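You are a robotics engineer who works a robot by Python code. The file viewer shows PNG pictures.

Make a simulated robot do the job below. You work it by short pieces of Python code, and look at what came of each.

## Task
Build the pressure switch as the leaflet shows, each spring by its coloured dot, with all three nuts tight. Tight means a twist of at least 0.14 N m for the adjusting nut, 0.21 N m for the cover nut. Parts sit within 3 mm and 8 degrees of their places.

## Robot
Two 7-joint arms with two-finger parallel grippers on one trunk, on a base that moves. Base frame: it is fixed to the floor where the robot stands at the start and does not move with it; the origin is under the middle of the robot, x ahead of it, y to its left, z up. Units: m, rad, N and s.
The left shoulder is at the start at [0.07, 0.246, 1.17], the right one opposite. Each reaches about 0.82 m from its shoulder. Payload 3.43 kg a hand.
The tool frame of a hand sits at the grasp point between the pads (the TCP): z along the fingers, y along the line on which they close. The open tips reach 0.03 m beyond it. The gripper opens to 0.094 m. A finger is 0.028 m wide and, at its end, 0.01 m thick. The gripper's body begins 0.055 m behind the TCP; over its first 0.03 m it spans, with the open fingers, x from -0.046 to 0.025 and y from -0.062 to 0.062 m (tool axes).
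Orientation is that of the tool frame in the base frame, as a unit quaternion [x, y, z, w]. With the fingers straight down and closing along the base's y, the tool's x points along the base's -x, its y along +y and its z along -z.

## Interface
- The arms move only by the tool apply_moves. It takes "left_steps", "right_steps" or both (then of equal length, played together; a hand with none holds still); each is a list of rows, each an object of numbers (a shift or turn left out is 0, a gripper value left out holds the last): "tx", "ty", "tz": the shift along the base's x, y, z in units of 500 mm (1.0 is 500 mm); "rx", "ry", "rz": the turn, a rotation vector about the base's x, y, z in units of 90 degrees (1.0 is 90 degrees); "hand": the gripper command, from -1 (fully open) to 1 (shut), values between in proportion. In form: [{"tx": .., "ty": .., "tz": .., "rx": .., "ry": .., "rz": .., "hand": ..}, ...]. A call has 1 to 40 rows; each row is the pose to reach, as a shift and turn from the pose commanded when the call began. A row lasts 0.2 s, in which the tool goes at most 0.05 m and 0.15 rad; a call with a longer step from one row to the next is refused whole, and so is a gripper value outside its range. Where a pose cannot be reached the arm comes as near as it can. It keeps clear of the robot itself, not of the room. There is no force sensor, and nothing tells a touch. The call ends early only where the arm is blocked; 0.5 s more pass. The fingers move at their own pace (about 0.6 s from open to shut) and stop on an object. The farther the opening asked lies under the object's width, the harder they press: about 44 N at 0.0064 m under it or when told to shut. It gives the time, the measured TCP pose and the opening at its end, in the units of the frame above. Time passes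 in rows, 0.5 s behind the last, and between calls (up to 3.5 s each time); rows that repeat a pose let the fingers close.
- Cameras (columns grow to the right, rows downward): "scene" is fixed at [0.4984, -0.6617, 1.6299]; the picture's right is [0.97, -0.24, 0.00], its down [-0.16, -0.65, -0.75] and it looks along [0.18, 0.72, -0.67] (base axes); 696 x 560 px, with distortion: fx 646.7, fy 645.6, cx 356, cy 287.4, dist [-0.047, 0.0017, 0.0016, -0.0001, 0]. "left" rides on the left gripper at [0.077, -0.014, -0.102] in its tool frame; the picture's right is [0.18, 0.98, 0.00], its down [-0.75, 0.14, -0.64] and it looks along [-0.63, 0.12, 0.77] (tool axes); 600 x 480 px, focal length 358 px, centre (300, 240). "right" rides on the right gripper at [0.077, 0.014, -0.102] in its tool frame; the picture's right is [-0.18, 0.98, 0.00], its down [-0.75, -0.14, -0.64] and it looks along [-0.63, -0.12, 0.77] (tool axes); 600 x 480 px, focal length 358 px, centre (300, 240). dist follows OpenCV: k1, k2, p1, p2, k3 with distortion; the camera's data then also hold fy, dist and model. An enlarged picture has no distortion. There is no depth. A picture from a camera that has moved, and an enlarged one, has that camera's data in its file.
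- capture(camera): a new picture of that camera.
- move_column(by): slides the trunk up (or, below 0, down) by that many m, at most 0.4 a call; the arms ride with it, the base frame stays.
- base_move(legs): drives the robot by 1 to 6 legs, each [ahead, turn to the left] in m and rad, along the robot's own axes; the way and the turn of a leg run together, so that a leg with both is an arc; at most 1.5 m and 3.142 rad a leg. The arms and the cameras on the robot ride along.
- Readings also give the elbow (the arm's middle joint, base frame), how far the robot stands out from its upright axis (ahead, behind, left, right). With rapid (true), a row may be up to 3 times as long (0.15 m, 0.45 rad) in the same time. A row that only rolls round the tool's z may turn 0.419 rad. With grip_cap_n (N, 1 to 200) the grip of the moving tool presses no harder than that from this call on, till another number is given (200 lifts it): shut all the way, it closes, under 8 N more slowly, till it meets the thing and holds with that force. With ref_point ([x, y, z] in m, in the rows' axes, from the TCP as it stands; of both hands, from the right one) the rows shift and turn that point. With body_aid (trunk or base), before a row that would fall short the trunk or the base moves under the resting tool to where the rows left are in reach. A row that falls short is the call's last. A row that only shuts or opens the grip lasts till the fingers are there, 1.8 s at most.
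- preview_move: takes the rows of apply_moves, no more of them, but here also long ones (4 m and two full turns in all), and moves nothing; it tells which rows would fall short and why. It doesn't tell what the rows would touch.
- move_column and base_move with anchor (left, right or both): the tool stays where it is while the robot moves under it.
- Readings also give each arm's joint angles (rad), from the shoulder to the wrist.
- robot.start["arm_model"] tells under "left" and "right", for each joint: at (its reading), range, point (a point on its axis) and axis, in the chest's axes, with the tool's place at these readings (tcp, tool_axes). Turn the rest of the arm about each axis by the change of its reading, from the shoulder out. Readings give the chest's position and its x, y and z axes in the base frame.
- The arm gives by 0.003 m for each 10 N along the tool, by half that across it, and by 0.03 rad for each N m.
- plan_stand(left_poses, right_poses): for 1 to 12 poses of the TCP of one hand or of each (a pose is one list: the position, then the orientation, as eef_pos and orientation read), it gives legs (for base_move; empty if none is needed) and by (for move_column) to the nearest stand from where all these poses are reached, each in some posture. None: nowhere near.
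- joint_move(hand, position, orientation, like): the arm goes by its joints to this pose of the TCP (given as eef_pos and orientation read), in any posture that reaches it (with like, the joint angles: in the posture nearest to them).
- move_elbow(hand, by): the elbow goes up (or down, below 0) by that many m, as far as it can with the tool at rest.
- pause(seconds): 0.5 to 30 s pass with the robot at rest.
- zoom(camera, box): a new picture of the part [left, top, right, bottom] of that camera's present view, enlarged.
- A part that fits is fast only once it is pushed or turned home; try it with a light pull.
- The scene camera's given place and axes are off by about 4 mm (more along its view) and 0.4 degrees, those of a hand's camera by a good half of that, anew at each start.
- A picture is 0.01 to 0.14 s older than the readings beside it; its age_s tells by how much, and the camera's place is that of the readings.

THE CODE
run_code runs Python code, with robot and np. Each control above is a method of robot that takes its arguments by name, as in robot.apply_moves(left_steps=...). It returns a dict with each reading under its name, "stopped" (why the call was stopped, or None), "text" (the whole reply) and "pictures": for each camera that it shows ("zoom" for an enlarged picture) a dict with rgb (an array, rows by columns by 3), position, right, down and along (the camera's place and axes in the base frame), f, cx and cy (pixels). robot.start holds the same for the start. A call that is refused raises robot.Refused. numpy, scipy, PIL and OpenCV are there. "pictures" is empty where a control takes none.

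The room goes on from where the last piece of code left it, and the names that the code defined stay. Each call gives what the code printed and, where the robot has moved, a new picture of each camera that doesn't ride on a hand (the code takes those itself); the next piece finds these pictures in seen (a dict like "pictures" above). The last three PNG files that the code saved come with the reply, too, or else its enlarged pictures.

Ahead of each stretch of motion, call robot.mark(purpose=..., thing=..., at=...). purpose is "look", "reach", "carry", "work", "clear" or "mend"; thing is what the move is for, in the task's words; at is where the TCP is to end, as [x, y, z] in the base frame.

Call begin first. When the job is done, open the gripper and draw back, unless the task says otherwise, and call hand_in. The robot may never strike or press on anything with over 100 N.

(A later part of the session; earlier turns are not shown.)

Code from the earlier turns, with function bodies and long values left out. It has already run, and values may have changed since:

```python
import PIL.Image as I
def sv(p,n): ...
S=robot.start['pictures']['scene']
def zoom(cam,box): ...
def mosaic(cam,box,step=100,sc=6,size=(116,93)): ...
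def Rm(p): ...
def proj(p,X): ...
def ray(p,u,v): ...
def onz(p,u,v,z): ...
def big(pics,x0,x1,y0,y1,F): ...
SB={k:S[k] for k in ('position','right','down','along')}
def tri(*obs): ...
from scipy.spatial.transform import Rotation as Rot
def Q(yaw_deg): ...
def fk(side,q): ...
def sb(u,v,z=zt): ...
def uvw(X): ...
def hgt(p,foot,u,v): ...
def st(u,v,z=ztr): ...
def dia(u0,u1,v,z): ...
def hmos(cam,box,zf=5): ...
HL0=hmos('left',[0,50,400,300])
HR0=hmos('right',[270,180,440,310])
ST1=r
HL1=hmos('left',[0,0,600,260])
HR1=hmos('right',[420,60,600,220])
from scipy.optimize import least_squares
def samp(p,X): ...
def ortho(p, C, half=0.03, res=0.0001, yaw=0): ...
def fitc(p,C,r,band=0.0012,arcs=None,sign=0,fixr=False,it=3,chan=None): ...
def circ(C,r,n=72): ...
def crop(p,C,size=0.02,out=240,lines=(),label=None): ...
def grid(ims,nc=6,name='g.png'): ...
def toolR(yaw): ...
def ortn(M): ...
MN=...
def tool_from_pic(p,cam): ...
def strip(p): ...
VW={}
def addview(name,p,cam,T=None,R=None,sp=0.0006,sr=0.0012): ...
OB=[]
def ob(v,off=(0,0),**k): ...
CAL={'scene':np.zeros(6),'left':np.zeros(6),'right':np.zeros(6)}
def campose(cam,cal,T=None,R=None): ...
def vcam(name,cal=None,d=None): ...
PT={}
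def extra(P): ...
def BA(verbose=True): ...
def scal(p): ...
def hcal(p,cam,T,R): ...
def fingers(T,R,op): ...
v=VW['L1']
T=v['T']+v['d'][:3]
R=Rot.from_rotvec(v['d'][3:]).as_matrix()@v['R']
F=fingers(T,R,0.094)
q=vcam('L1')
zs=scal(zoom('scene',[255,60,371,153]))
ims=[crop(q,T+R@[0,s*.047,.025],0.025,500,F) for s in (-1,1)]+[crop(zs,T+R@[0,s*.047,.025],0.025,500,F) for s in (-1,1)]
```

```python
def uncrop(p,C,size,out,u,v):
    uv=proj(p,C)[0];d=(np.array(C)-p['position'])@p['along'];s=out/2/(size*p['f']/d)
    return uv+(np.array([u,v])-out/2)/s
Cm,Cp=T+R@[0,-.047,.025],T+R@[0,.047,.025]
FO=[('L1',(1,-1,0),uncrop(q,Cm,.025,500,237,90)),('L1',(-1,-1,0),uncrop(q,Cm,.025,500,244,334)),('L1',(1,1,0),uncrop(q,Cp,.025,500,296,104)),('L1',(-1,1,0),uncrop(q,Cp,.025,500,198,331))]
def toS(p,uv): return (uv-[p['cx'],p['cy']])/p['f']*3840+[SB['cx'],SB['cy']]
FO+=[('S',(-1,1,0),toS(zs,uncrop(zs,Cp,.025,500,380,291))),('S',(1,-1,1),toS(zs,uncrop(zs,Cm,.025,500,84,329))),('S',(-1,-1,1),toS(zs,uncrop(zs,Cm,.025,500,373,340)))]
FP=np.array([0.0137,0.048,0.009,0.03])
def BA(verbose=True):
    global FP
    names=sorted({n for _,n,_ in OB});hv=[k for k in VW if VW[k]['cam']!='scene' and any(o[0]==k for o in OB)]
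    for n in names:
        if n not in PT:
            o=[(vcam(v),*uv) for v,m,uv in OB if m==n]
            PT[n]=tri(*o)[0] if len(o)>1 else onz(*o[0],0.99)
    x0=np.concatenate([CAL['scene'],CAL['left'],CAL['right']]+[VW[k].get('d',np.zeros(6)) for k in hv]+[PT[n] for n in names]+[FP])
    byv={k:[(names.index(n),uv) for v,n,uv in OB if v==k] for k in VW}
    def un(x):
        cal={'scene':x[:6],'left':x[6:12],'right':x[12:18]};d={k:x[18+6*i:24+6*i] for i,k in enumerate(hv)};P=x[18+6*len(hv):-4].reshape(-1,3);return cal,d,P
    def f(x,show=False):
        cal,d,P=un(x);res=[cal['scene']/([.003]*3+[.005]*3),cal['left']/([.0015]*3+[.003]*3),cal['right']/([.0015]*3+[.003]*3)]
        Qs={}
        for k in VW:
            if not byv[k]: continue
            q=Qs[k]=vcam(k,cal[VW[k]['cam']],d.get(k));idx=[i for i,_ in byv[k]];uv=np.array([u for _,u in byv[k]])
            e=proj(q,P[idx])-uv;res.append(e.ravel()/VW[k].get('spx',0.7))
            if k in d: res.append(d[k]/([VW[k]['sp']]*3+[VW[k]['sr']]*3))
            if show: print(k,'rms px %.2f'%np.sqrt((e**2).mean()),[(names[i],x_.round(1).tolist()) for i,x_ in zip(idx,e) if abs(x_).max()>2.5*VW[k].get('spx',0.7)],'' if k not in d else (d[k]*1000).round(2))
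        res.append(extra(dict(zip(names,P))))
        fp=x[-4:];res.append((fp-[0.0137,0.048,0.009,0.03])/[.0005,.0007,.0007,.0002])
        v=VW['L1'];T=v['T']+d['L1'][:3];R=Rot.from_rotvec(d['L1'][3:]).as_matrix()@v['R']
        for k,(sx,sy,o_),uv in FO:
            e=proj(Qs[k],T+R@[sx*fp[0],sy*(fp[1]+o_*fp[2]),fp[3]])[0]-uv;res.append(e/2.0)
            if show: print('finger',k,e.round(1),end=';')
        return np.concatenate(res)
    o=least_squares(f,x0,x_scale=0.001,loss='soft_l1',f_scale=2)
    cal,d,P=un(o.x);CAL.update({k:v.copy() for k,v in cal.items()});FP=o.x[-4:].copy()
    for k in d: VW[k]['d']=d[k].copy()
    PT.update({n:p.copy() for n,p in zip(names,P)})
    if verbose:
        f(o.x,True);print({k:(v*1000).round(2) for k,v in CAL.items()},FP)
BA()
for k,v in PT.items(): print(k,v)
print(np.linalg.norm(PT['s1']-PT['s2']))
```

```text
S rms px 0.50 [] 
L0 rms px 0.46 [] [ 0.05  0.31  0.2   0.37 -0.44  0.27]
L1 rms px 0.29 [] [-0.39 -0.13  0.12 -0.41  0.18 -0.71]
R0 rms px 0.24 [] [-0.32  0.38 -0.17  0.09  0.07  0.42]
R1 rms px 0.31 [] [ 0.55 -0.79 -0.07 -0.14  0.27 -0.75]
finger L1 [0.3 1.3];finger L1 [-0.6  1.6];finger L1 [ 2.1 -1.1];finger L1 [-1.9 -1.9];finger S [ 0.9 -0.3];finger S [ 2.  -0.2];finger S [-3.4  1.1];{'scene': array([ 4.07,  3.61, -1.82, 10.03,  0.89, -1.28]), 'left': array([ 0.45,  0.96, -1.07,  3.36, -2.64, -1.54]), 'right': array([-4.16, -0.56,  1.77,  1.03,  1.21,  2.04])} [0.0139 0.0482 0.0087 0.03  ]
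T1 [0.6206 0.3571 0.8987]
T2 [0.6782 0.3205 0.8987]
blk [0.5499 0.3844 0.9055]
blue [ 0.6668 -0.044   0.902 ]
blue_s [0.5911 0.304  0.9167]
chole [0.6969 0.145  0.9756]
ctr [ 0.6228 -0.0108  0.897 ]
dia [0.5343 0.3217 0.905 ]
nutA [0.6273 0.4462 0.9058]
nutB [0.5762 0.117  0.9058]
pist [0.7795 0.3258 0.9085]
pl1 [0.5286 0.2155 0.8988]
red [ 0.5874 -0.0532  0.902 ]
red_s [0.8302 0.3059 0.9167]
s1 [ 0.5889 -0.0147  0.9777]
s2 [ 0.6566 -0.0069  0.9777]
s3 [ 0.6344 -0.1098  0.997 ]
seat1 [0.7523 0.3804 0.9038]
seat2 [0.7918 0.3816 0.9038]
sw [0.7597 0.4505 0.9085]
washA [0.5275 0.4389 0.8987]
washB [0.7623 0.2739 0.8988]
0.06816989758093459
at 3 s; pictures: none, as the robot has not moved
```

```python
ZT=0.8907; ZB=0.9018
def at(n,z): return np.array([PT[n][0],PT[n][1],z])
MOD={'dia':[(.0235,0),(.0235,.004),(.007,.004),(.007,.0143)],'pist':[(.015,0),(.015,.018)],'seat1':[(.011,0),(.011,.004),(.0055,.004),(.0055,.013)],'blue_s':[(.009,0),(.009,.026),(.0063,.026)],'washA':[(.011,0),(.011,.008),(.004,.008)],'nutB':[(.013,.003),(.013,.015),(.0035,.015)],'nutA':[(.013,.003),(.013,.015),(.0035,.015)],'blk':[(.015,.003),(.015,.015),(.0035,.015)]}
ims=[]
for v in ('S','L0'):
    q=vcam(v)
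    for n,m in MOD.items():
        ims.append(crop(q,at(n,ZT+0.01),0.028 if n=='dia' else 0.02,380,[circ(at(n,ZT+h),r) for r,h in m],n))
grid(ims,4,'a.png')
```

```text
at 3 s; pictures: a.png
```

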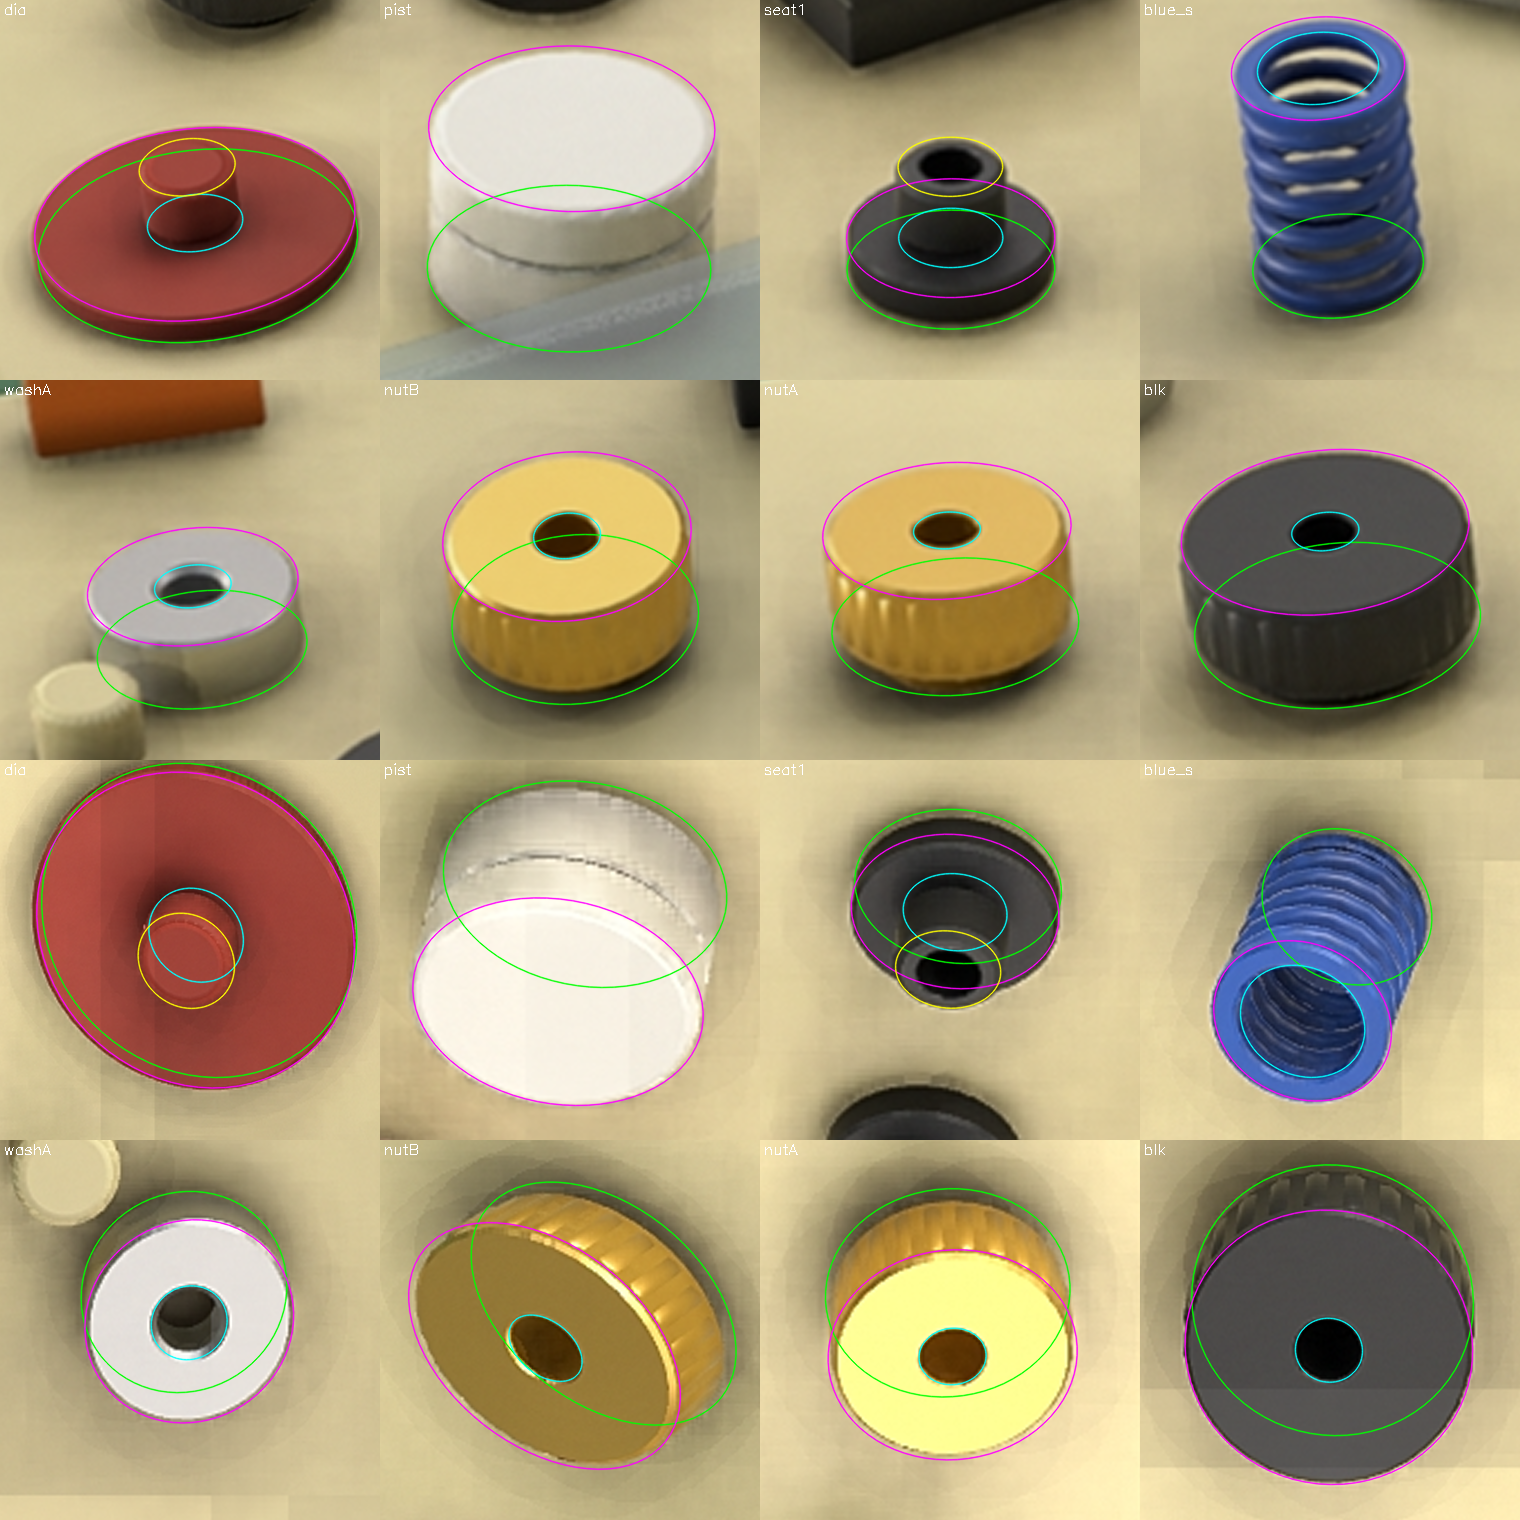

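```python
v=VW['L1']
ARM={'left':dict(p=v['T']+v['d'][:3],yaw=np.degrees(-0.3499),op=0.094,tilt=np.zeros(2))}
LOG=[]
def cmdR(a): return Rot.from_rotvec([*a['tilt'],0]).as_matrix()@toolR(a['yaw'])
def plan(wps,side='left',vmax=0.045,vend=0.006,v0=0.012,acc=0.012,rad=0.04,wmax=8.0):
    """wps: list of dict(p,yaw,op,v,r); returns list of (p,yaw,op) per row"""
    a=ARM[side];K=[np.array([*a['p'],a['yaw'],a['op']])];V=[];RR=[]
    for w in wps:
        K.append(np.array([*w.get('p',K[-1][:3]),w.get('yaw',K[-1][3]),w.get('op',K[-1][4])],float));V.append(w.get('v',vmax));RR.append(w.get('r',rad))
    pts=[K[0]];vs=[V[0]];cur=K[0]
    def line(A,B_,v):
        for t in np.linspace(0,1,200)[1:]: pts.append(A+(B_-A)*t);vs.append(v)
    for i in range(1,len(K)):
        if i==len(K)-1: line(cur,K[i],V[i-1]);break
        l0=np.linalg.norm((K[i]-K[i-1])[:3]);l1=np.linalg.norm((K[i+1]-K[i])[:3]);r=min(RR[i-1],l0*.5,l1*.5)
        if r<1e-5: line(cur,K[i],V[i-1]);cur=K[i];continue
        A=K[i]+(K[i-1]-K[i])*r/l0;B_=K[i]+(K[i+1]-K[i])*r/l1
        line(cur,A,V[i-1])
        for t in np.linspace(0,1,100)[1:]: pts.append((1-t)**2*A+2*t*(1-t)*K[i]+t*t*B_);vs.append(V[i-1] if t<.5 else V[i])
        cur=B_
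    pts=np.array(pts);vs=np.array(vs);ds=np.linalg.norm(np.diff(pts[:,:3],axis=0),axis=1)
    vs[0]=min(vs[0],v0);vs[-1]=min(vs[-1],vend)
    for i in range(1,len(vs)): vs[i]=min(vs[i],np.sqrt(vs[i-1]**2+2*acc*ds[i-1]))
    for i in range(len(vs)-2,-1,-1): vs[i]=min(vs[i],np.sqrt(vs[i+1]**2+2*acc*ds[i]))
    cost=np.maximum(np.maximum(ds/((vs[1:]+vs[:-1])/2),np.abs(np.diff(pts[:,3]))/wmax),np.abs(np.diff(pts[:,4]))/0.02)+1e-9
    cs=np.r_[0,np.cumsum(cost)];N=max(1,int(np.ceil(cs[-1]-1e-3)))
    tt=np.linspace(0,cs[-1],N+1)[1:]
    return np.stack([np.interp(tt,cs,pts[:,k]) for k in range(5)],1)
def torows(P,side='left',tilt=None):
    a=ARM[side];rows=[];R0_=cmdR(a)
    for i,q in enumerate(P):
        tl=a['tilt'] if tilt is None else a['tilt']+(np.array(tilt)-a['tilt'])*(i+1)/len(P)
        d=(q[:3]-a['p'])/0.5;rv=Rot.from_matrix(cmdR(dict(yaw=q[3],tilt=tl))@R0_.T).as_rotvec()/(np.pi/2)
        rows.append(dict(tx=float(d[0]),ty=float(d[1]),tz=float(d[2]),rx=float(rv[0]),ry=float(rv[1]),rz=float(rv[2]),hand=float(np.clip(1-2*q[4]/0.094,-1,1))))
    return rows
def rdpose(r,side='left'):
    R=Rot.from_quat(r[side+'_orientation']).as_matrix();return np.array(r[side+'_eef_pos']),R
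def run(P,side='left',tilt=None,quiet=False,**kw):
    global LAST
    P=np.array(P)
    for i in range(0,len(P),40):
        Pi=P[i:i+40]
        r=robot.apply_moves(**{side+'_steps':torows(Pi,side,tilt)},**kw)
        a=ARM[side];a['p']=Pi[-1][:3].copy();a['yaw']=Pi[-1][3];a['op']=Pi[-1][4]
        if tilt is not None:a['tilt']=np.array(tilt,float)
        T,R=rdpose(r,side);e=T-a['p'];er=Rot.from_matrix(R@cmdR(a).T).as_rotvec()
        LAST=r;LOG.append((side,a['p'].copy(),a['yaw'],T,er,r))
        if not quiet: print('rows',len(Pi),'cmd',a['p'],round(a['yaw'],1),'err mm',(e*1000).round(1),'mrad',(er*1000).round(0),'open',r[side+'_opening'],'q',r[side+'_joint angles'],'chest',r['chest position'][2])
        if r['stopped']: print('STOPPED',r['text']);raise RuntimeError('stopped')
    return r
def go(wps,side='left',tilt=None,cap=None,**kw):
    return run(plan(wps,side,**kw),side,tilt,**({} if cap is None else dict(grip_cap_n=cap)))
def grip(op,side='left',cap=None,n=1):
    a=ARM[side];return run([[*a['p'],a['yaw'],op]]*n,side,**({} if cap is None else dict(grip_cap_n=cap)))
def W(p=None,**k):
    if p is not None:k['p']=np.array(p,float)
    return k
def prev(poses,side='left'):
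    print(robot.preview_move(**{side+'_steps':torows(np.array([[*p,0.094] for p in poses]),side)})['text'])
ax=PT['s2']-PT['s1'];YB=np.degrees(np.arctan2(ax[1],ax[0]));print(YB)
prev([[.534,.322,.96,6.6],[.534,.322,.926,6.6],[.55,.25,1.05,6.6],[.623,-.011,1.05,6.6],[.623,-.011,.93,6.6],[.623,-.011,1.05,6.6],[.76,.45,1.0,6.6],[.76,.45,.925,6.6],[.7,.2,1.08,50],[.63,-.07,1.05,96.6],[.63,-.07,.94,96.6],[.63,-.07,1.08,10],[.83,.306,1.05,-40],[.83,.306,.93,-83],[.6,0,1.05,-83]])
```

```text
6.636494923758176
every row is in reach
at 3 s; pictures: scene
```

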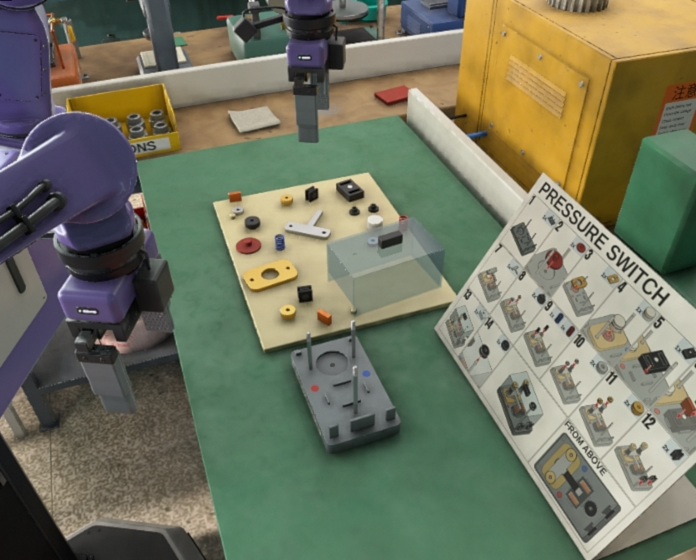

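```python
def hview(Cs=None,zf=3,cam='left'):
    a=ARM[cam];R=cmdR(a)
    full=robot.capture(camera=cam)['pictures'][cam];T0,R_=tool_from_pic(full,cam)
    return full,T0,R_
def hzoom(C,zf=4,T=None,R=None,cam='left'):
    a=ARM[cam];T=a['p'] if T is None else T;R=cmdR(a) if R is None else R
    q=hcal(dict(f=358.,cx=300.,cy=240.),cam,T,R);u,v=proj(q,C)[0];w,h=600/zf,480/zf
    x0=np.clip(u-w/2,0,600-w);y0=np.clip(v-h/2,0,480-h)
    return hcal(zoom(cam,[x0,y0,x0+w,y0+h]),cam,T,R)
def szoom(C,zf=6):
    u,v=proj(scal(S),C)[0];w,h=696/zf,560/zf
    x0=np.clip(u-w/2,0,696-w);y0=np.clip(v-h/2,0,560-h)
    return scal(zoom('scene',[x0,y0,x0+w,y0+h]))
D=at('dia',ZT)
robot.mark(purpose='reach',thing='diaphragm (red disc)',at=(D+[0,0,.035]).tolist())
go([W(D+[0,0,.12],yaw=YB,op=0.032),W(D+[0,0,.062])])
HL2=hmos('left',[0,0,600,300],3); sv(HL2,'a.png')
T0,R_=tool_from_pic(HL2,'left');print(T0-ARM['left']['p'],Rot.from_matrix(R_@cmdR(ARM['left']).T).as_rotvec())
zs=szoom(D+[0,0,.03]);a=ARM['left']
F=fingers(a['p'],cmdR(a),0.032+.0024)
grid([crop(zs,D+[0,0,.03],0.05,600,F+[circ(D+[0,0,.0143],.007)]),crop(hcal(HL2,'left',a['p'],cmdR(a)),D+[0,0,.02],0.04,600,F+[circ(D+[0,0,.0143],.007),circ(D+[0,0,.0035],.0237)])],2,'b.png')
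```

```text
rows 10 cmd [0.5343 0.3217 0.9527] 6.6 err mm [-0.6  1.  -0.6] mrad [-6.  2.  0.] open 0.032 q [2.695, 0.065, -0.752, 2.314, 0.702, -0.6, -0.586] chest 1.1704
[-0.0011  0.0014 -0.0004] [-0.0032 -0.0017 -0.0004]
at 6 s; pictures: scene, a.png, b.png
```

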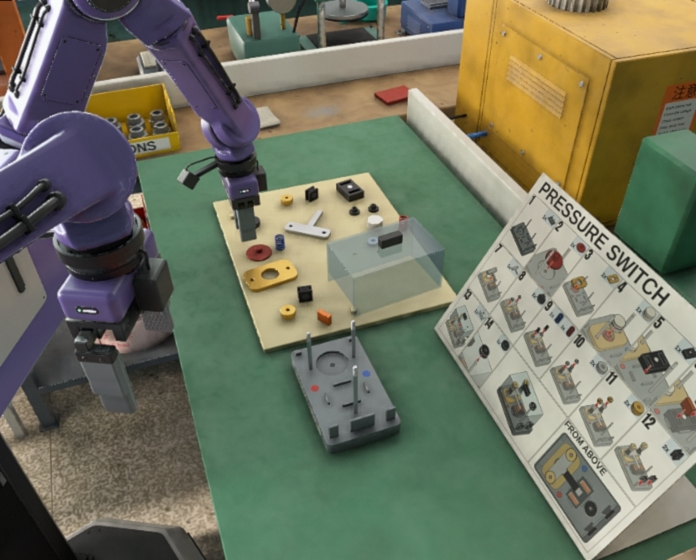

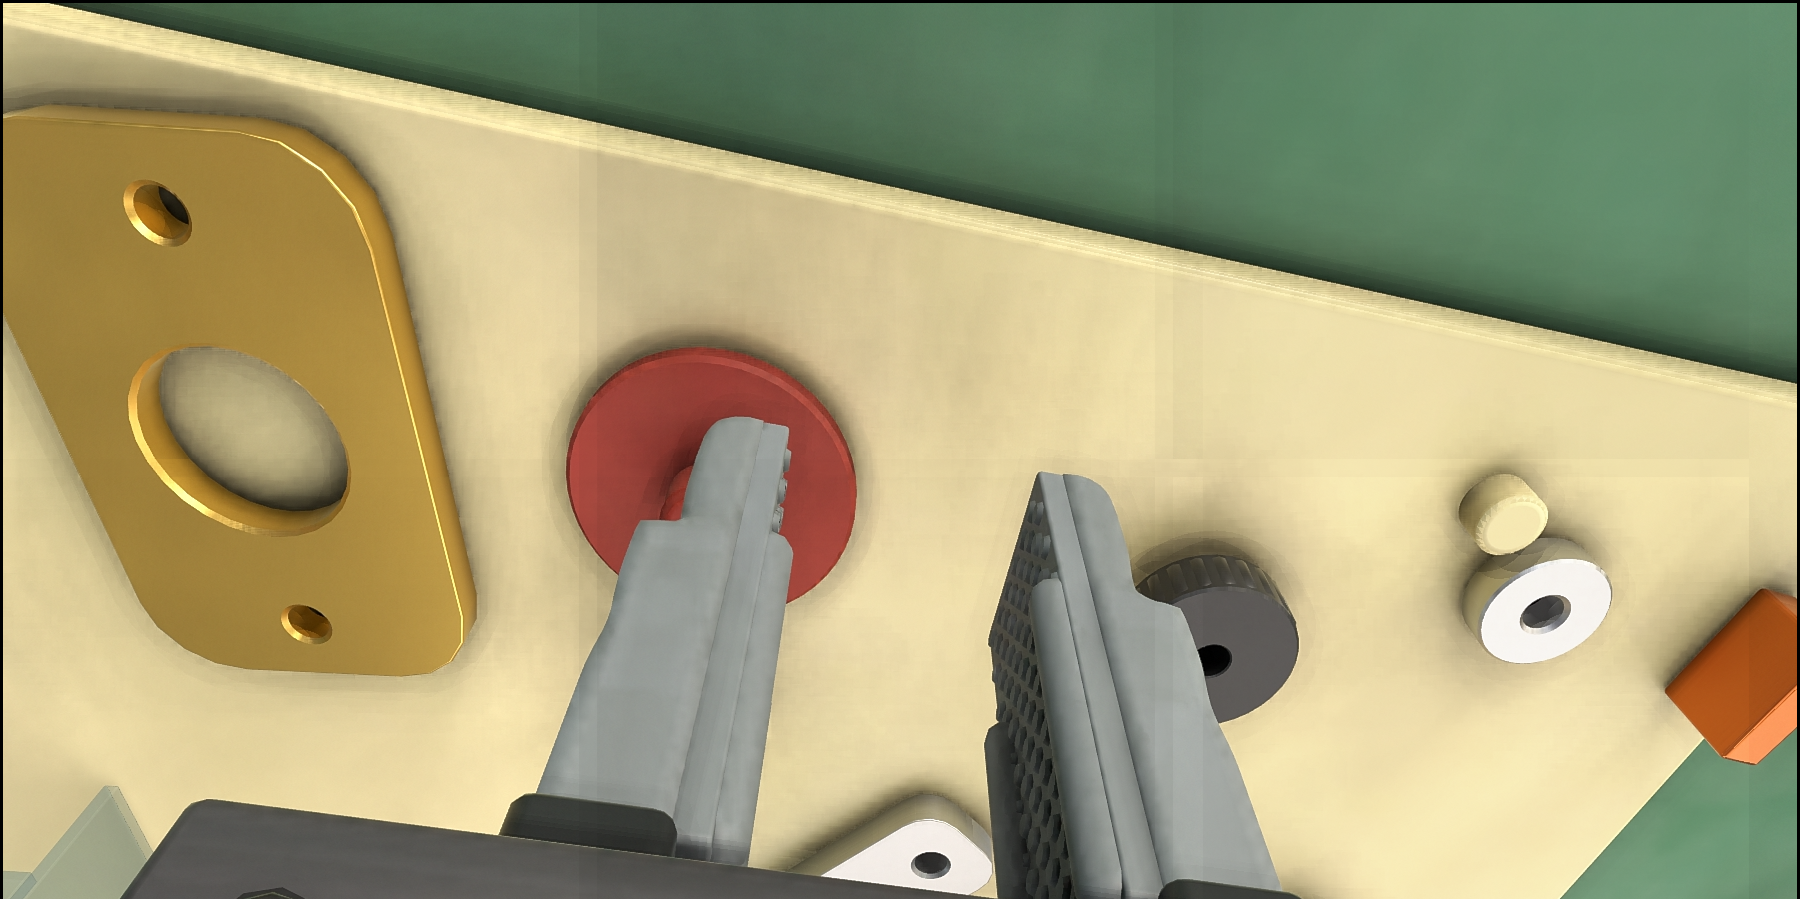

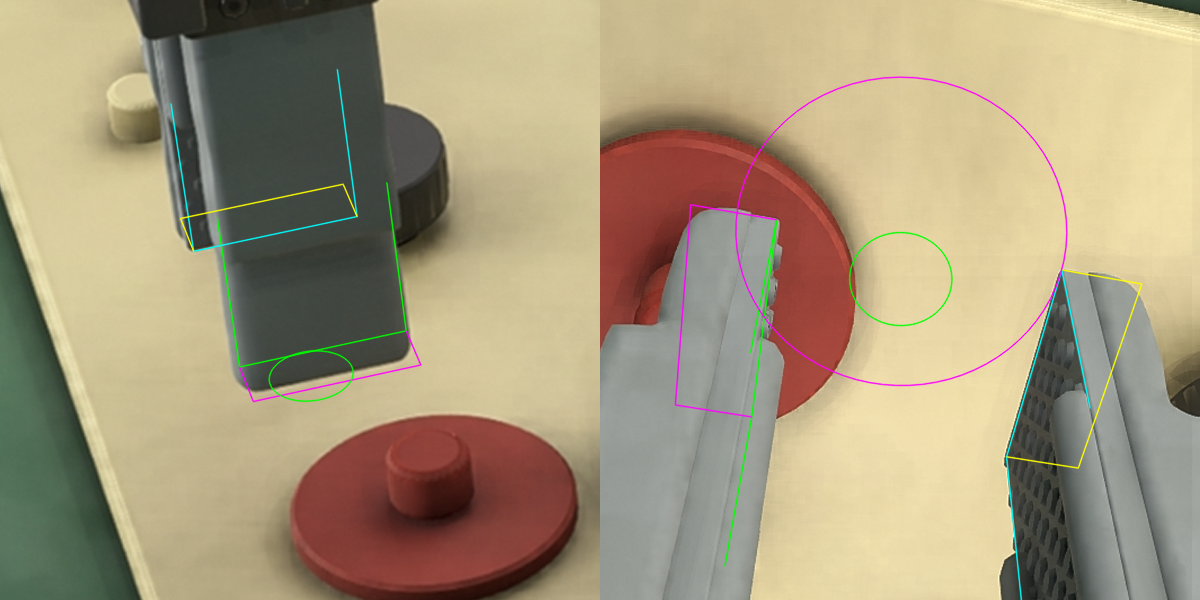

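```python
a=ARM['left'];T0,R_=tool_from_pic(HL2,'left');Tr,Rr=rdpose(LAST)
addview('L2',HL2,'left',(T0+Tr+a['p'])/3,Rot.from_matrix([R_,Rr]).mean().as_matrix());VW['L2']['spx']=1.0
ob('L2',pl1=(158,213),washA=(1545.5,613),T1=(930.5,865),blk=(1213,660),pl2=(306.5,623))
ob('S',pl2=(555,690))
BA()
q=vcam('L2');zs=szoom(D)
X=onz(zs,*uncrop(szoom(D+[0,0,.03]),D+[0,0,.03],.05,600,428,451),ZT+.0143)
zs0=szoom(D+[0,0,.03]);X=onz(zs0,*uncrop(zs0,D+[0,0,.03],.05,600,428,451),ZT+.0143);print(X)
C1,r1,e1=fitc(zs,[X[0],X[1],ZT+.003],.0237,0.002,arcs=[(10,160)]);print(C1,r1,e1)
C2,r2,e2=fitc(q,[X[0],X[1],ZT+.003],.0237,0.002,arcs=[(-120,-50),(50,130)]);print(C2,r2,e2)
Sn=robot.capture(camera='scene')['pictures']['scene']
d=np.abs(Sn['rgb'].astype(int)-S['rgb']).sum(2).clip(0,255).astype(np.uint8)
I.fromarray(d[150:480,190:480]).resize((870,990)).save('a.png')
grid([crop(zs,C1,0.03,500,[circ(C1,r1),circ(X,.007)]),crop(q,C2,0.03,500,[circ(C2,r2),circ(X,.007)])],2,'b.png')
for k in ('pl1','pl2','washA','T1','blk','s1','ctr','red'): print(k,PT[k])
```

```text
S rms px 0.51 [] 
L0 rms px 0.48 [] [-0.09  0.15  0.38 -0.04 -0.65  0.5 ]
L1 rms px 0.29 [] [-0.6  -0.15  0.19 -0.55  0.25 -0.42]
R0 rms px 0.23 [] [-0.29  0.37 -0.16  0.09  0.04  0.4 ]
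R1 rms px 0.32 [] [ 0.54 -0.73 -0.08 -0.13  0.31 -0.7 ]
L2 rms px 0.56 [] [ 0.29  0.13 -0.24  0.55  0.3  -0.58]
finger L1 [0.3 1.3];finger L1 [-0.6  1.7];finger L1 [ 2.2 -1.2];finger L1 [-1.8 -2. ];finger S [ 1.  -0.1];finger S [ 2.2 -0.1];finger S [-3.3  1.1];{'scene': array([ 4.4 ,  4.36, -2.07, 10.01,  1.21, -0.96]), 'left': array([ 0.27,  0.97, -0.89,  3.24, -2.19, -1.46]), 'right': array([-4.19, -0.39,  1.72,  0.98,  1.28,  1.79])} [0.0139 0.0481 0.0087 0.03  ]
[0.5508 0.2961 0.905 ]
[0.5505 0.298  0.8937] 0.023477203584168306 0.03704883919082815
[0.5513 0.2954 0.8937] 0.024010953424343187 0.03375628554551369
pl1 [0.5284 0.2154 0.8992]
pl2 [0.5942 0.2319 0.8993]
washA [0.5272 0.4386 0.899 ]
T1 [0.6203 0.3568 0.8992]
blk [0.5495 0.3843 0.9059]
s1 [ 0.5887 -0.0145  0.978 ]
ctr [ 0.6226 -0.0106  0.8973]
red [ 0.5872 -0.053   0.9023]
at 6 s; pictures: a.png, b.png
```

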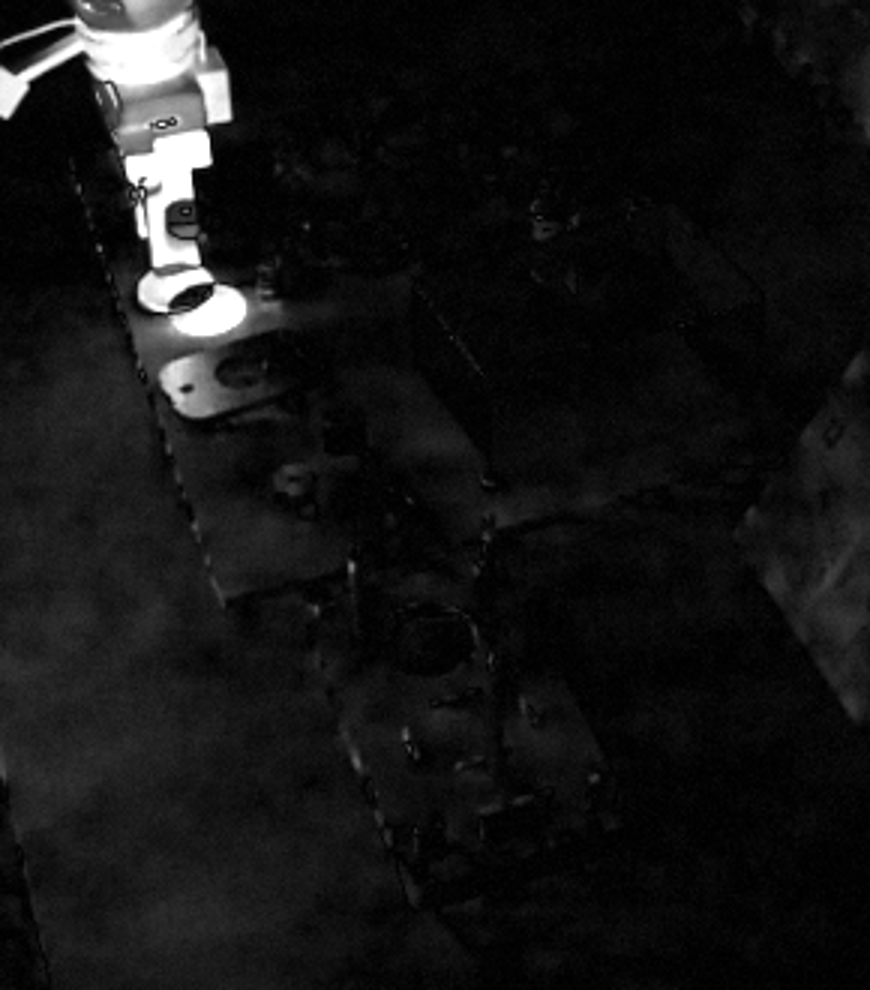

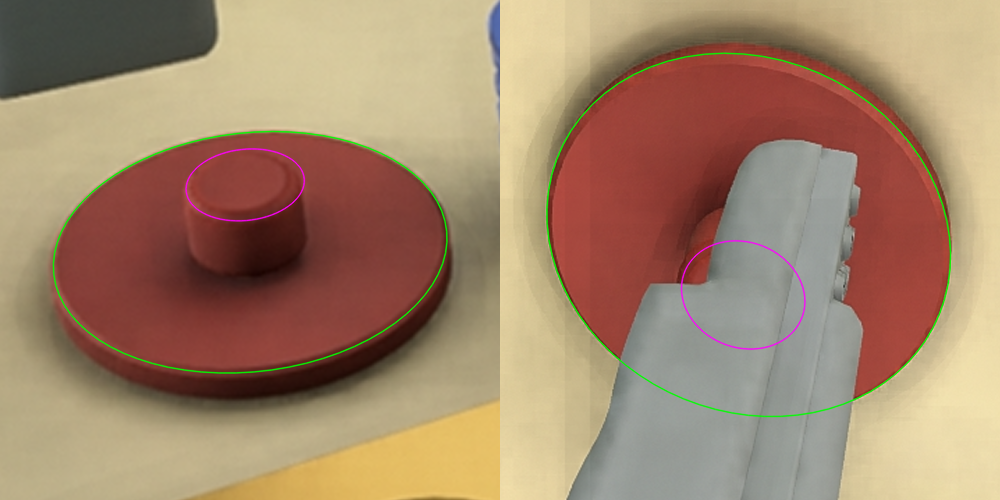

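```python
ZT=0.8911;ZB=0.9021
D=np.array([0.5511,0.2957,ZT])
robot.mark(purpose='reach',thing='diaphragm (red disc)',at=(D+[0,0,.036]).tolist())
go([W(D+[0,0,.056],v=0.015,r=0.008),W(D+[0,0,.036],v=0.01)],vend=0.004)
def est():
    a=ARM['left'];full,T0,R_=hview();Tr,Rr=rdpose(LAST)
    return (T0+Tr+a['p'])/3,Rot.from_matrix([R_,Rr]).mean().as_matrix()
T,R=est();q=hzoom(D+[0,0,.01],4,T,R)
X,r_,e=fitc(q,D+[0,0,.0143],.006,0.001);print(X,r_,e)
if np.linalg.norm((X-D)[:2])<0.003:
    grip(0.0,cap=20)
T,R=est();q2=hzoom(D+[0,0,.01],4,T,R);zs=szoom(D)
m=[circ(D+[0,0,.0143],.006),circ(D+[0,0,.004],.024)]
grid([crop(q,D+[0,0,.01],0.027,500,m),crop(q2,D+[0,0,.01],0.027,500,m),crop(zs,D+[0,0,.01],0.03,500,m)],3,'a.png')
```

```text
rows 5 cmd [0.5511 0.2957 0.9271] 6.6 err mm [-0.2  0.7 -0.9] mrad [-2. -0. -2.] open 0.032 q [2.611, 0.08, -0.637, 2.276, 0.73, -0.527, -0.545] chest 1.1704
[0.5499 0.2961 0.9054] 0.005671186120006152 0.11467790031551538
rows 1 cmd [0.5511 0.2957 0.9271] 6.6 err mm [-0.3  0.8 -0.8] mrad [-2. -0. -2.] open 0.0129 q [2.611, 0.08, -0.637, 2.276, 0.728, -0.527, -0.545] chest 1.1704
at 8 s; pictures: scene, a.png
```

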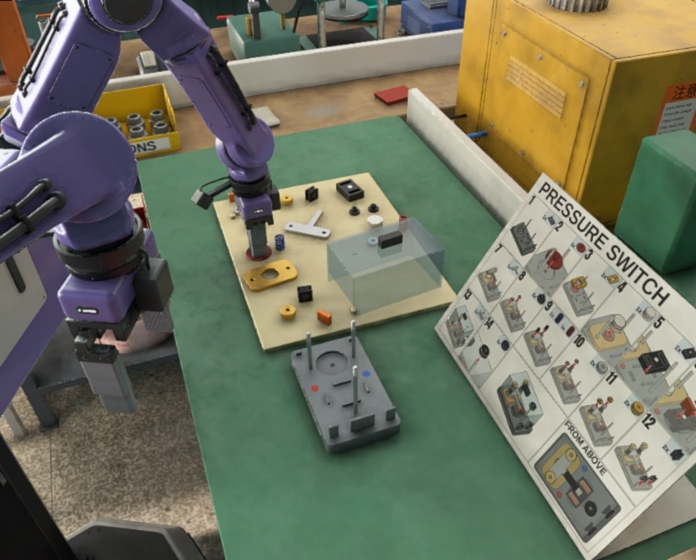

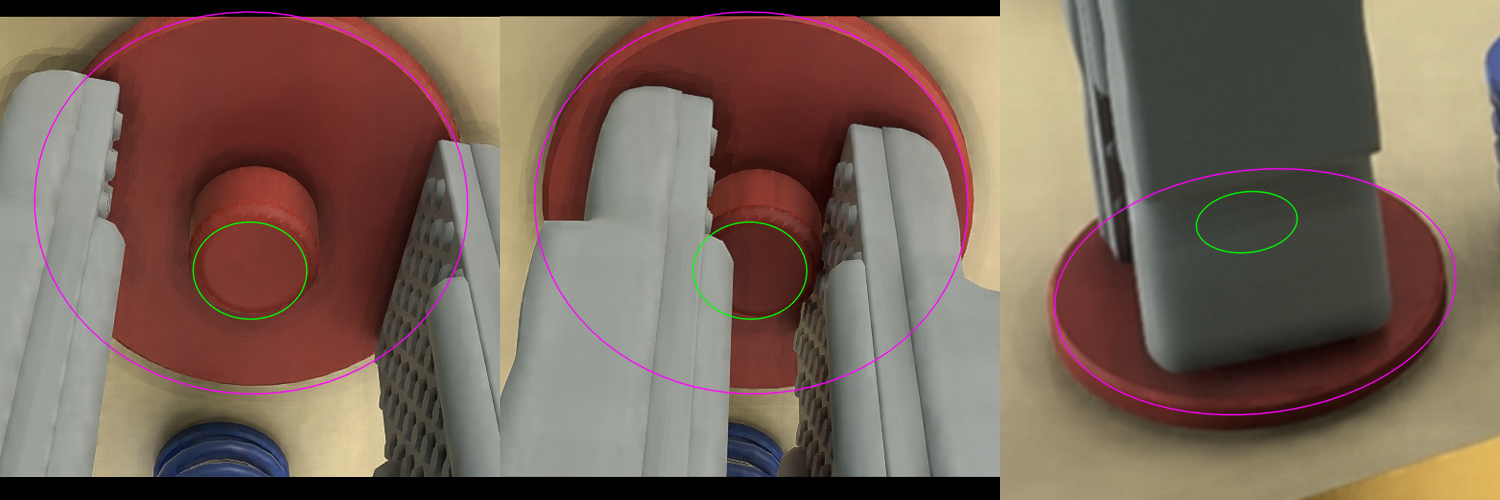

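```python
C0=(PT['s1']+PT['s2'])/2;C0[2]=ZB
EV=np.array([np.cos(np.radians(YB)),np.sin(np.radians(YB)),0]);EU=np.array([EV[1],-EV[0],0]);EZ=np.array([0,0,1.])
def BP(u,v,w): return C0+(u*EU+v*EV+w*EZ)/1000
def toB(X): X=np.array(X)-C0;return np.array([X@EU,X@EV,X[2]])*1000
tg=BP(0,0,0)+[0.0008,-0.0008,0]
robot.mark(purpose='carry',thing='diaphragm into its recess in the base',at=(tg+[0,0,.032]).tolist())
go([W([D[0],D[1],1.0]),W([0.60,0.08,1.045],r=0.05),W([tg[0],tg[1],1.045],r=0.02),W(tg+[0,0,.047],v=0.03)])
HL3=hmos('left',[0,0,600,300],3); sv(HL3,'a.png')
sv(szoom(BP(20,0,20),5),'b.png');sv(zoom('right',[460,70,600,190]),'c.png')
```

```text
rows 14 cmd [ 0.6233 -0.0114  0.9491] 6.6 err mm [-0.4  1.1 -0.9] mrad [-2. -0. -2.] open 0.0128 q [2.505, -0.195, 0.086, 1.813, 0.375, -0.791, 0.724] chest 1.17
at 12 s; pictures: scene, a.png, b.png, c.png
```

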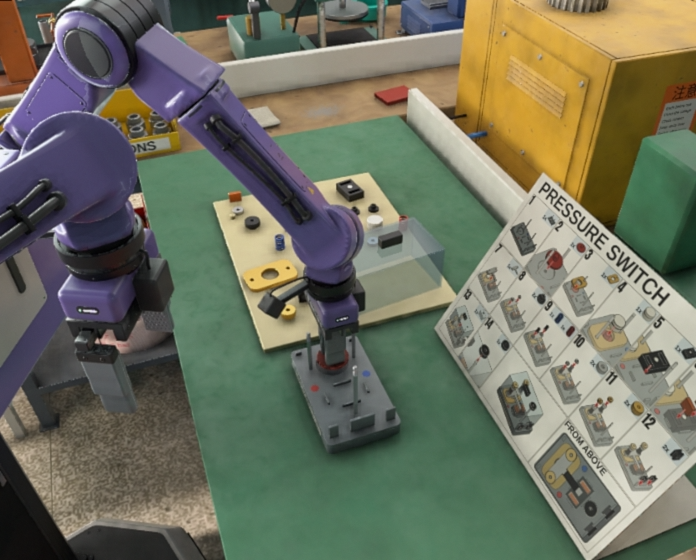

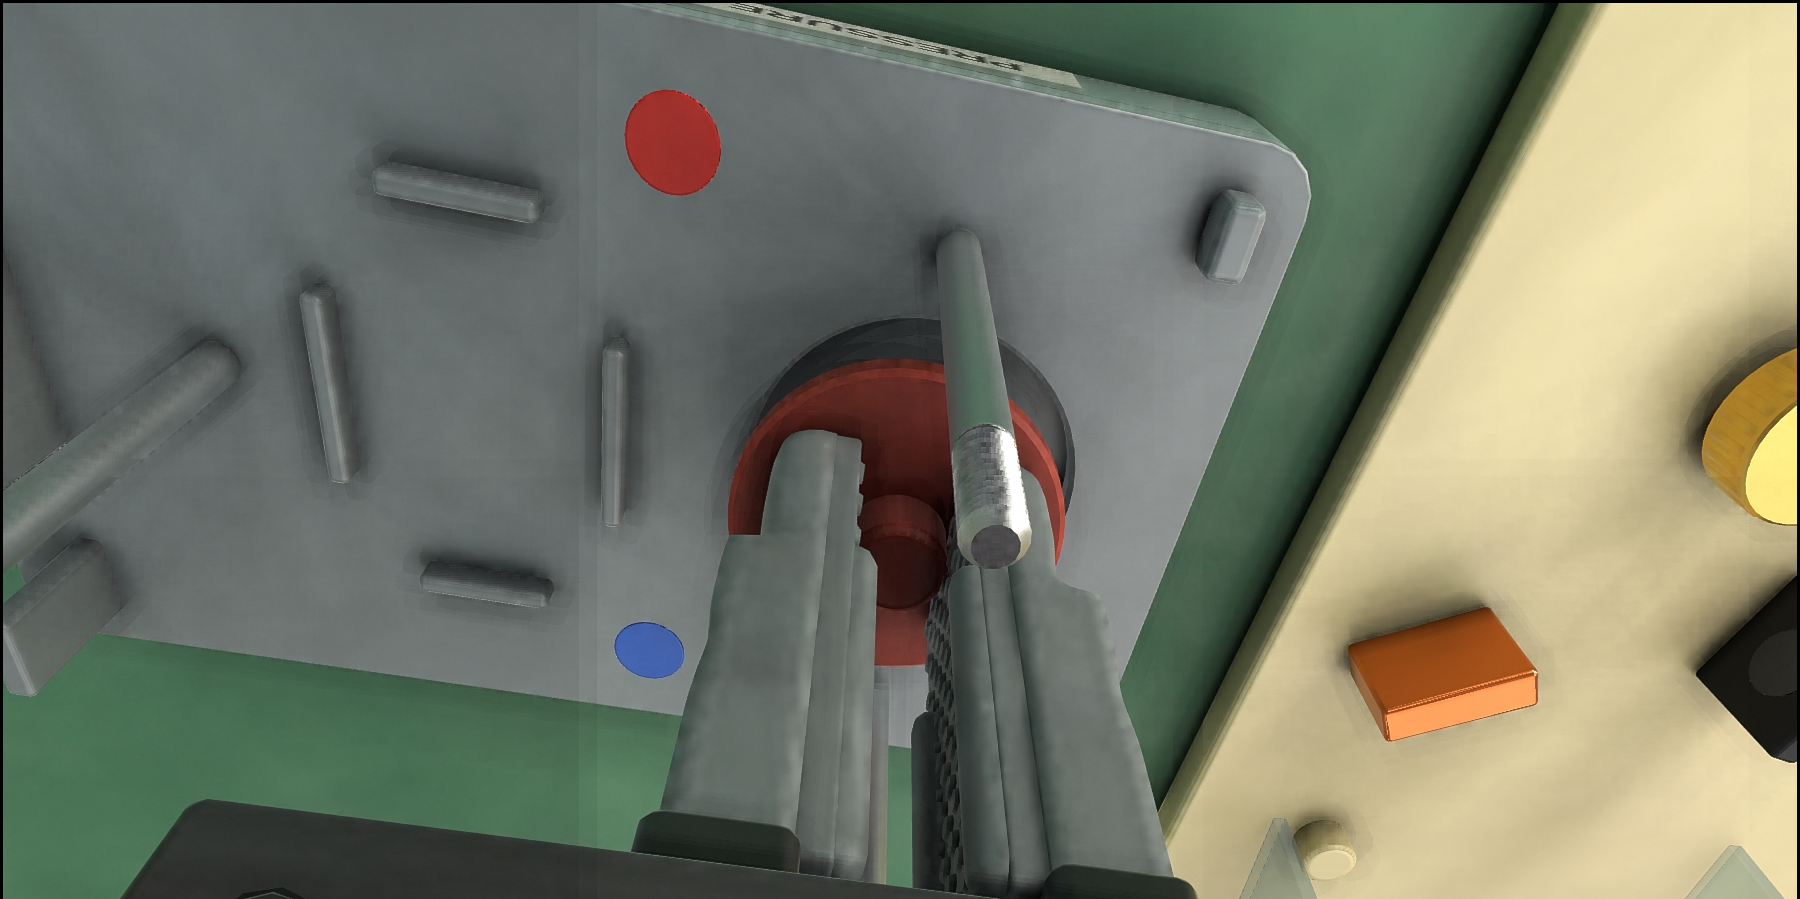

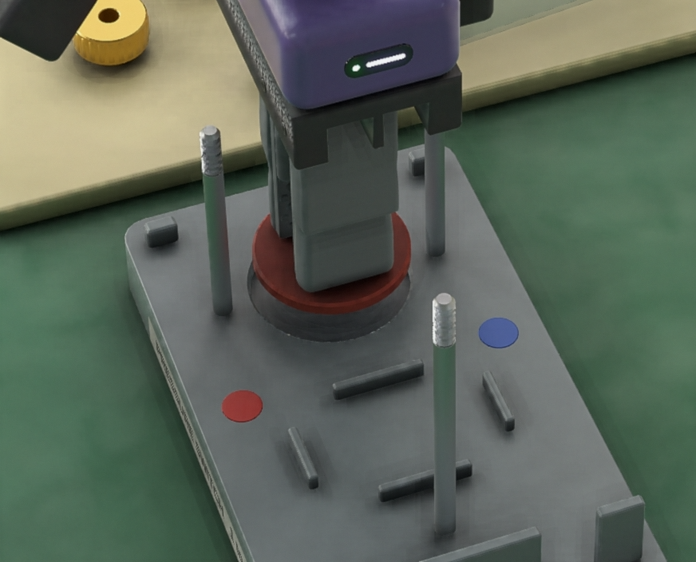

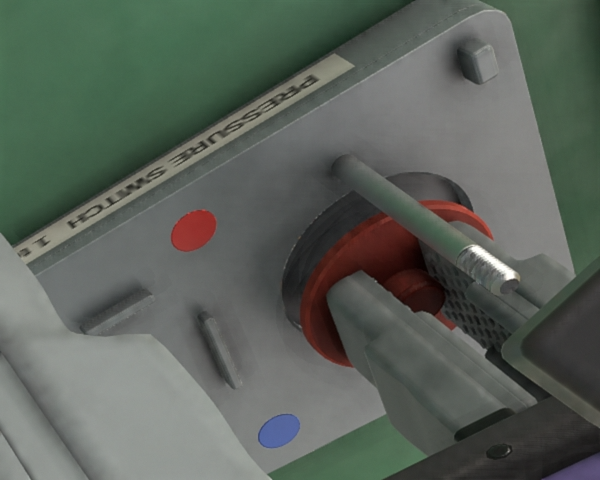

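```python
import time
T,R=est();addview('L3',HL3,'left',T,R);VW['L3']['spx']=1.0
q=vcam('L3')
def pick(view,name,r,uv=None,band=0.001,**k):
    q=vcam(view);X=PT[name] if uv is None else onz(q,*uv,PT[name][2])
    C,r_,e=fitc(q,X,r,band,**k);uv=proj(q,C)[0];OB.append((view,name,uv));print(view,name,uv.round(1),round(r_*1000,2),round(e,3));return uv
pick('L3','red',.0055,(673,142));pick('L3','blue',.0055,(649,650));pick('L3','s1',.002,(996,547),0.0005)
t=time.time();BA();print(time.time()-t)
for k in ('s1','s2','s3','ctr','red','blue'): print(k,PT[k],toB(PT[k]))
q=vcam('L3');v=VW['L3'];T=v['T']+v['d'][:3];print('tcp',T,T-ARM['left']['p'])
zs=szoom(BP(0,0,15),6)
zd=T[2]-(0.9265-ZT)  # disc bottom
Cs,rs,e=fitc(zs,[*C0[:2],zd+.0035],.024,0.0015,arcs=[(-10,20),(150,200)],fixr=True);print(toB(Cs),rs,e)
Ch,rh,e=fitc(q,[*C0[:2],zd+.004],.0232,0.001,arcs=[(-5,15),(90,120),(190,290)]);print(toB(Ch),rh,e)
m=[circ(BP(0,0,0),.025),circ([*C0[:2],zd+.0035],.024),circ([*C0[:2],zd],.024)]
grid([crop(zs,BP(0,0,8),.033,700,m),crop(q,BP(0,0,8),.033,700,m)],2,'a.png')
```

```text
L3 red [672.5 143.6] 5.96 0.019
L3 blue [649.1 650.3] 6.01 0.02
L3 s1 [995.  546.9] 1.97 0.021
S rms px 0.51 [] 
L0 rms px 0.48 [] [-0.09  0.13  0.41 -0.1  -0.7   0.47]
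L1 rms px 0.31 [] [-0.85  0.02  0.03 -0.62  0.33 -0.73]
R0 rms px 0.25 [] [-0.24  0.43 -0.13  0.09 -0.02  0.39]
R1 rms px 0.31 [] [ 0.49 -0.63 -0.12 -0.17  0.4  -0.72]
L2 rms px 0.54 [] [ 0.17  0.34 -0.12  0.56  0.27 -0.52]
L3 rms px 0.20 [] [ 0.27 -0.52  0.04  0.25  0.13  0.2 ]
finger L1 [0.4 1.5];finger L1 [-0.6  1.9];finger L1 [ 2.3 -1.3];finger L1 [-1.7 -2.1];finger S [1.1 0. ];finger S [ 2.4 -0.1];finger S [-3.2  1.1];{'scene': array([ 4.03,  5.65, -2.75, 10.01,  1.13, -1.21]), 'left': array([ 0.08,  0.83, -0.69,  2.34, -1.8 , -1.68]), 'right': array([-3.98,  0.26,  1.83,  1.14,  1.33,  1.72])} [0.0139 0.048  0.0087 0.03  ]
0.8526692390441895
s1 [ 0.5885 -0.0138  0.9779] [ -0.7021 -34.183   75.8183]
s2 [ 0.6561 -0.006   0.9779] [-0.6939 33.8382 75.7715]
s3 [ 0.6339 -0.1089  0.9973] [98.9184 -0.0483 95.209 ]
ctr [ 0.6224 -0.01    0.8973] [-0.6575 -0.1098 -4.8362]
red [ 0.587  -0.0523  0.9023] [ 37.2894 -40.1425   0.2314]
blue [ 0.6662 -0.0431  0.9023] [37.3506 39.648   0.2163]
tcp [ 0.6236 -0.0117  0.9485] [ 0.0003 -0.0003 -0.0006]
[ 1.5686  0.129  14.5447] 0.024 0.244348974689175
[ 1.0831  0.0051 15.0447] 0.023466403543055615 0.10829476162965004
at 12 s; pictures: a.png
```

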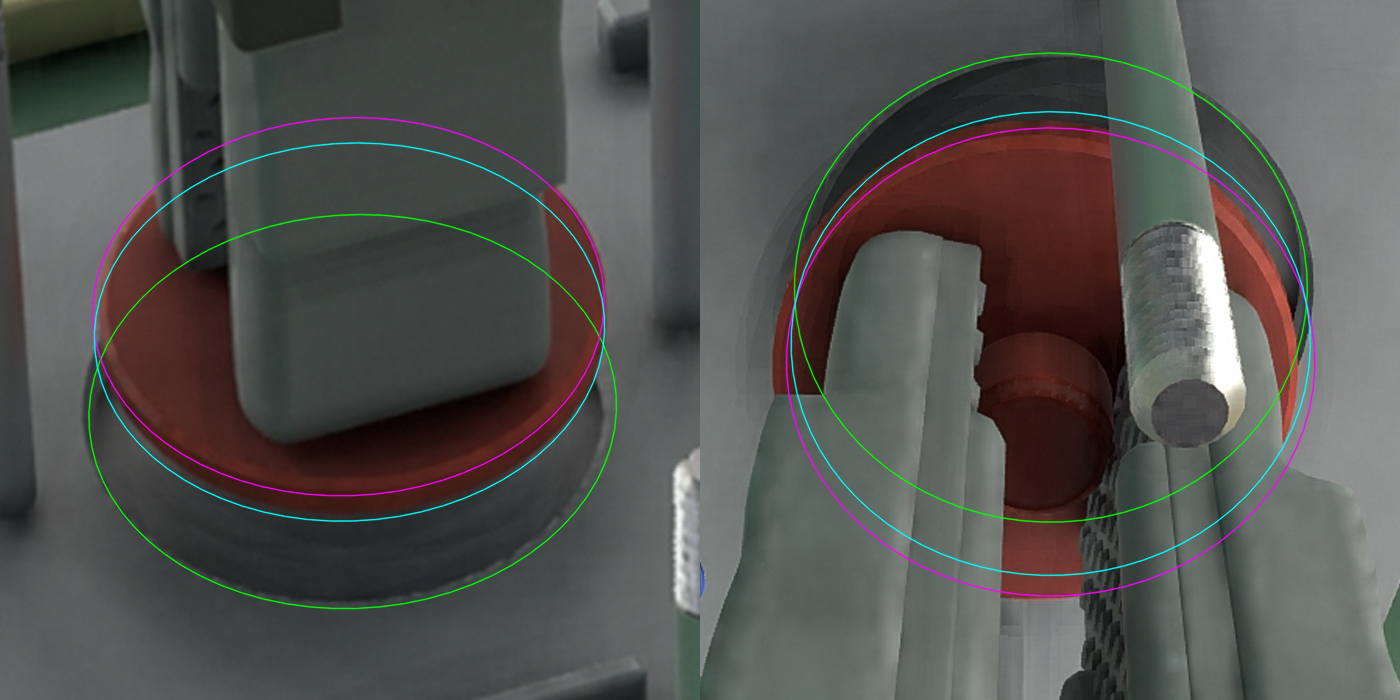

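```python
def reframe():
    global C0,EV,EU,YB,ZB
    ax=PT['s2']-PT['s1'];a2=PT['s3']-(PT['s1']+PT['s2'])/2
    YB=np.degrees((np.arctan2(ax[1],ax[0])+np.arctan2(a2[1],a2[0])+np.pi/2)/2);ZB=PT['red'][2]-0.0002
    C0=(PT['s1']+PT['s2'])/2;C0[2]=ZB;EV=np.array([np.cos(np.radians(YB)),np.sin(np.radians(YB)),0]);EU=np.array([EV[1],-EV[0],0])
disc=(Cs+Ch)/2
reframe();print(C0,YB)
dd=C0-disc;dd[2]=0;print(dd)
p=ARM['left']['p']+dd
go([W(p+[0,0,-.005],v=.005,r=.002),W(p+[0,0,-.016],v=.005)],vend=.003)
T,R=est();q=hzoom(BP(0,0,0),3,T,R);zs=szoom(BP(0,0,0))
m=[circ(BP(0,0,0),.025)]
grid([crop(zs,BP(0,0,3),.033,700),crop(q,BP(0,0,3),.033,700)],2,'a.png')
```

```text
[ 0.6223 -0.0099  0.9021] 6.668734103245892
[-0.0005  0.002   0.    ]
rows 4 cmd [ 0.6229 -0.0094  0.9331] 6.6 err mm [-0.5  1.1 -1.4] mrad [-2. -0.  0.] open 0.0128 q [2.466, -0.195, 0.08, 1.813, 0.367, -0.745, 0.705] chest 1.17
at 13 s; pictures: scene, a.png
```

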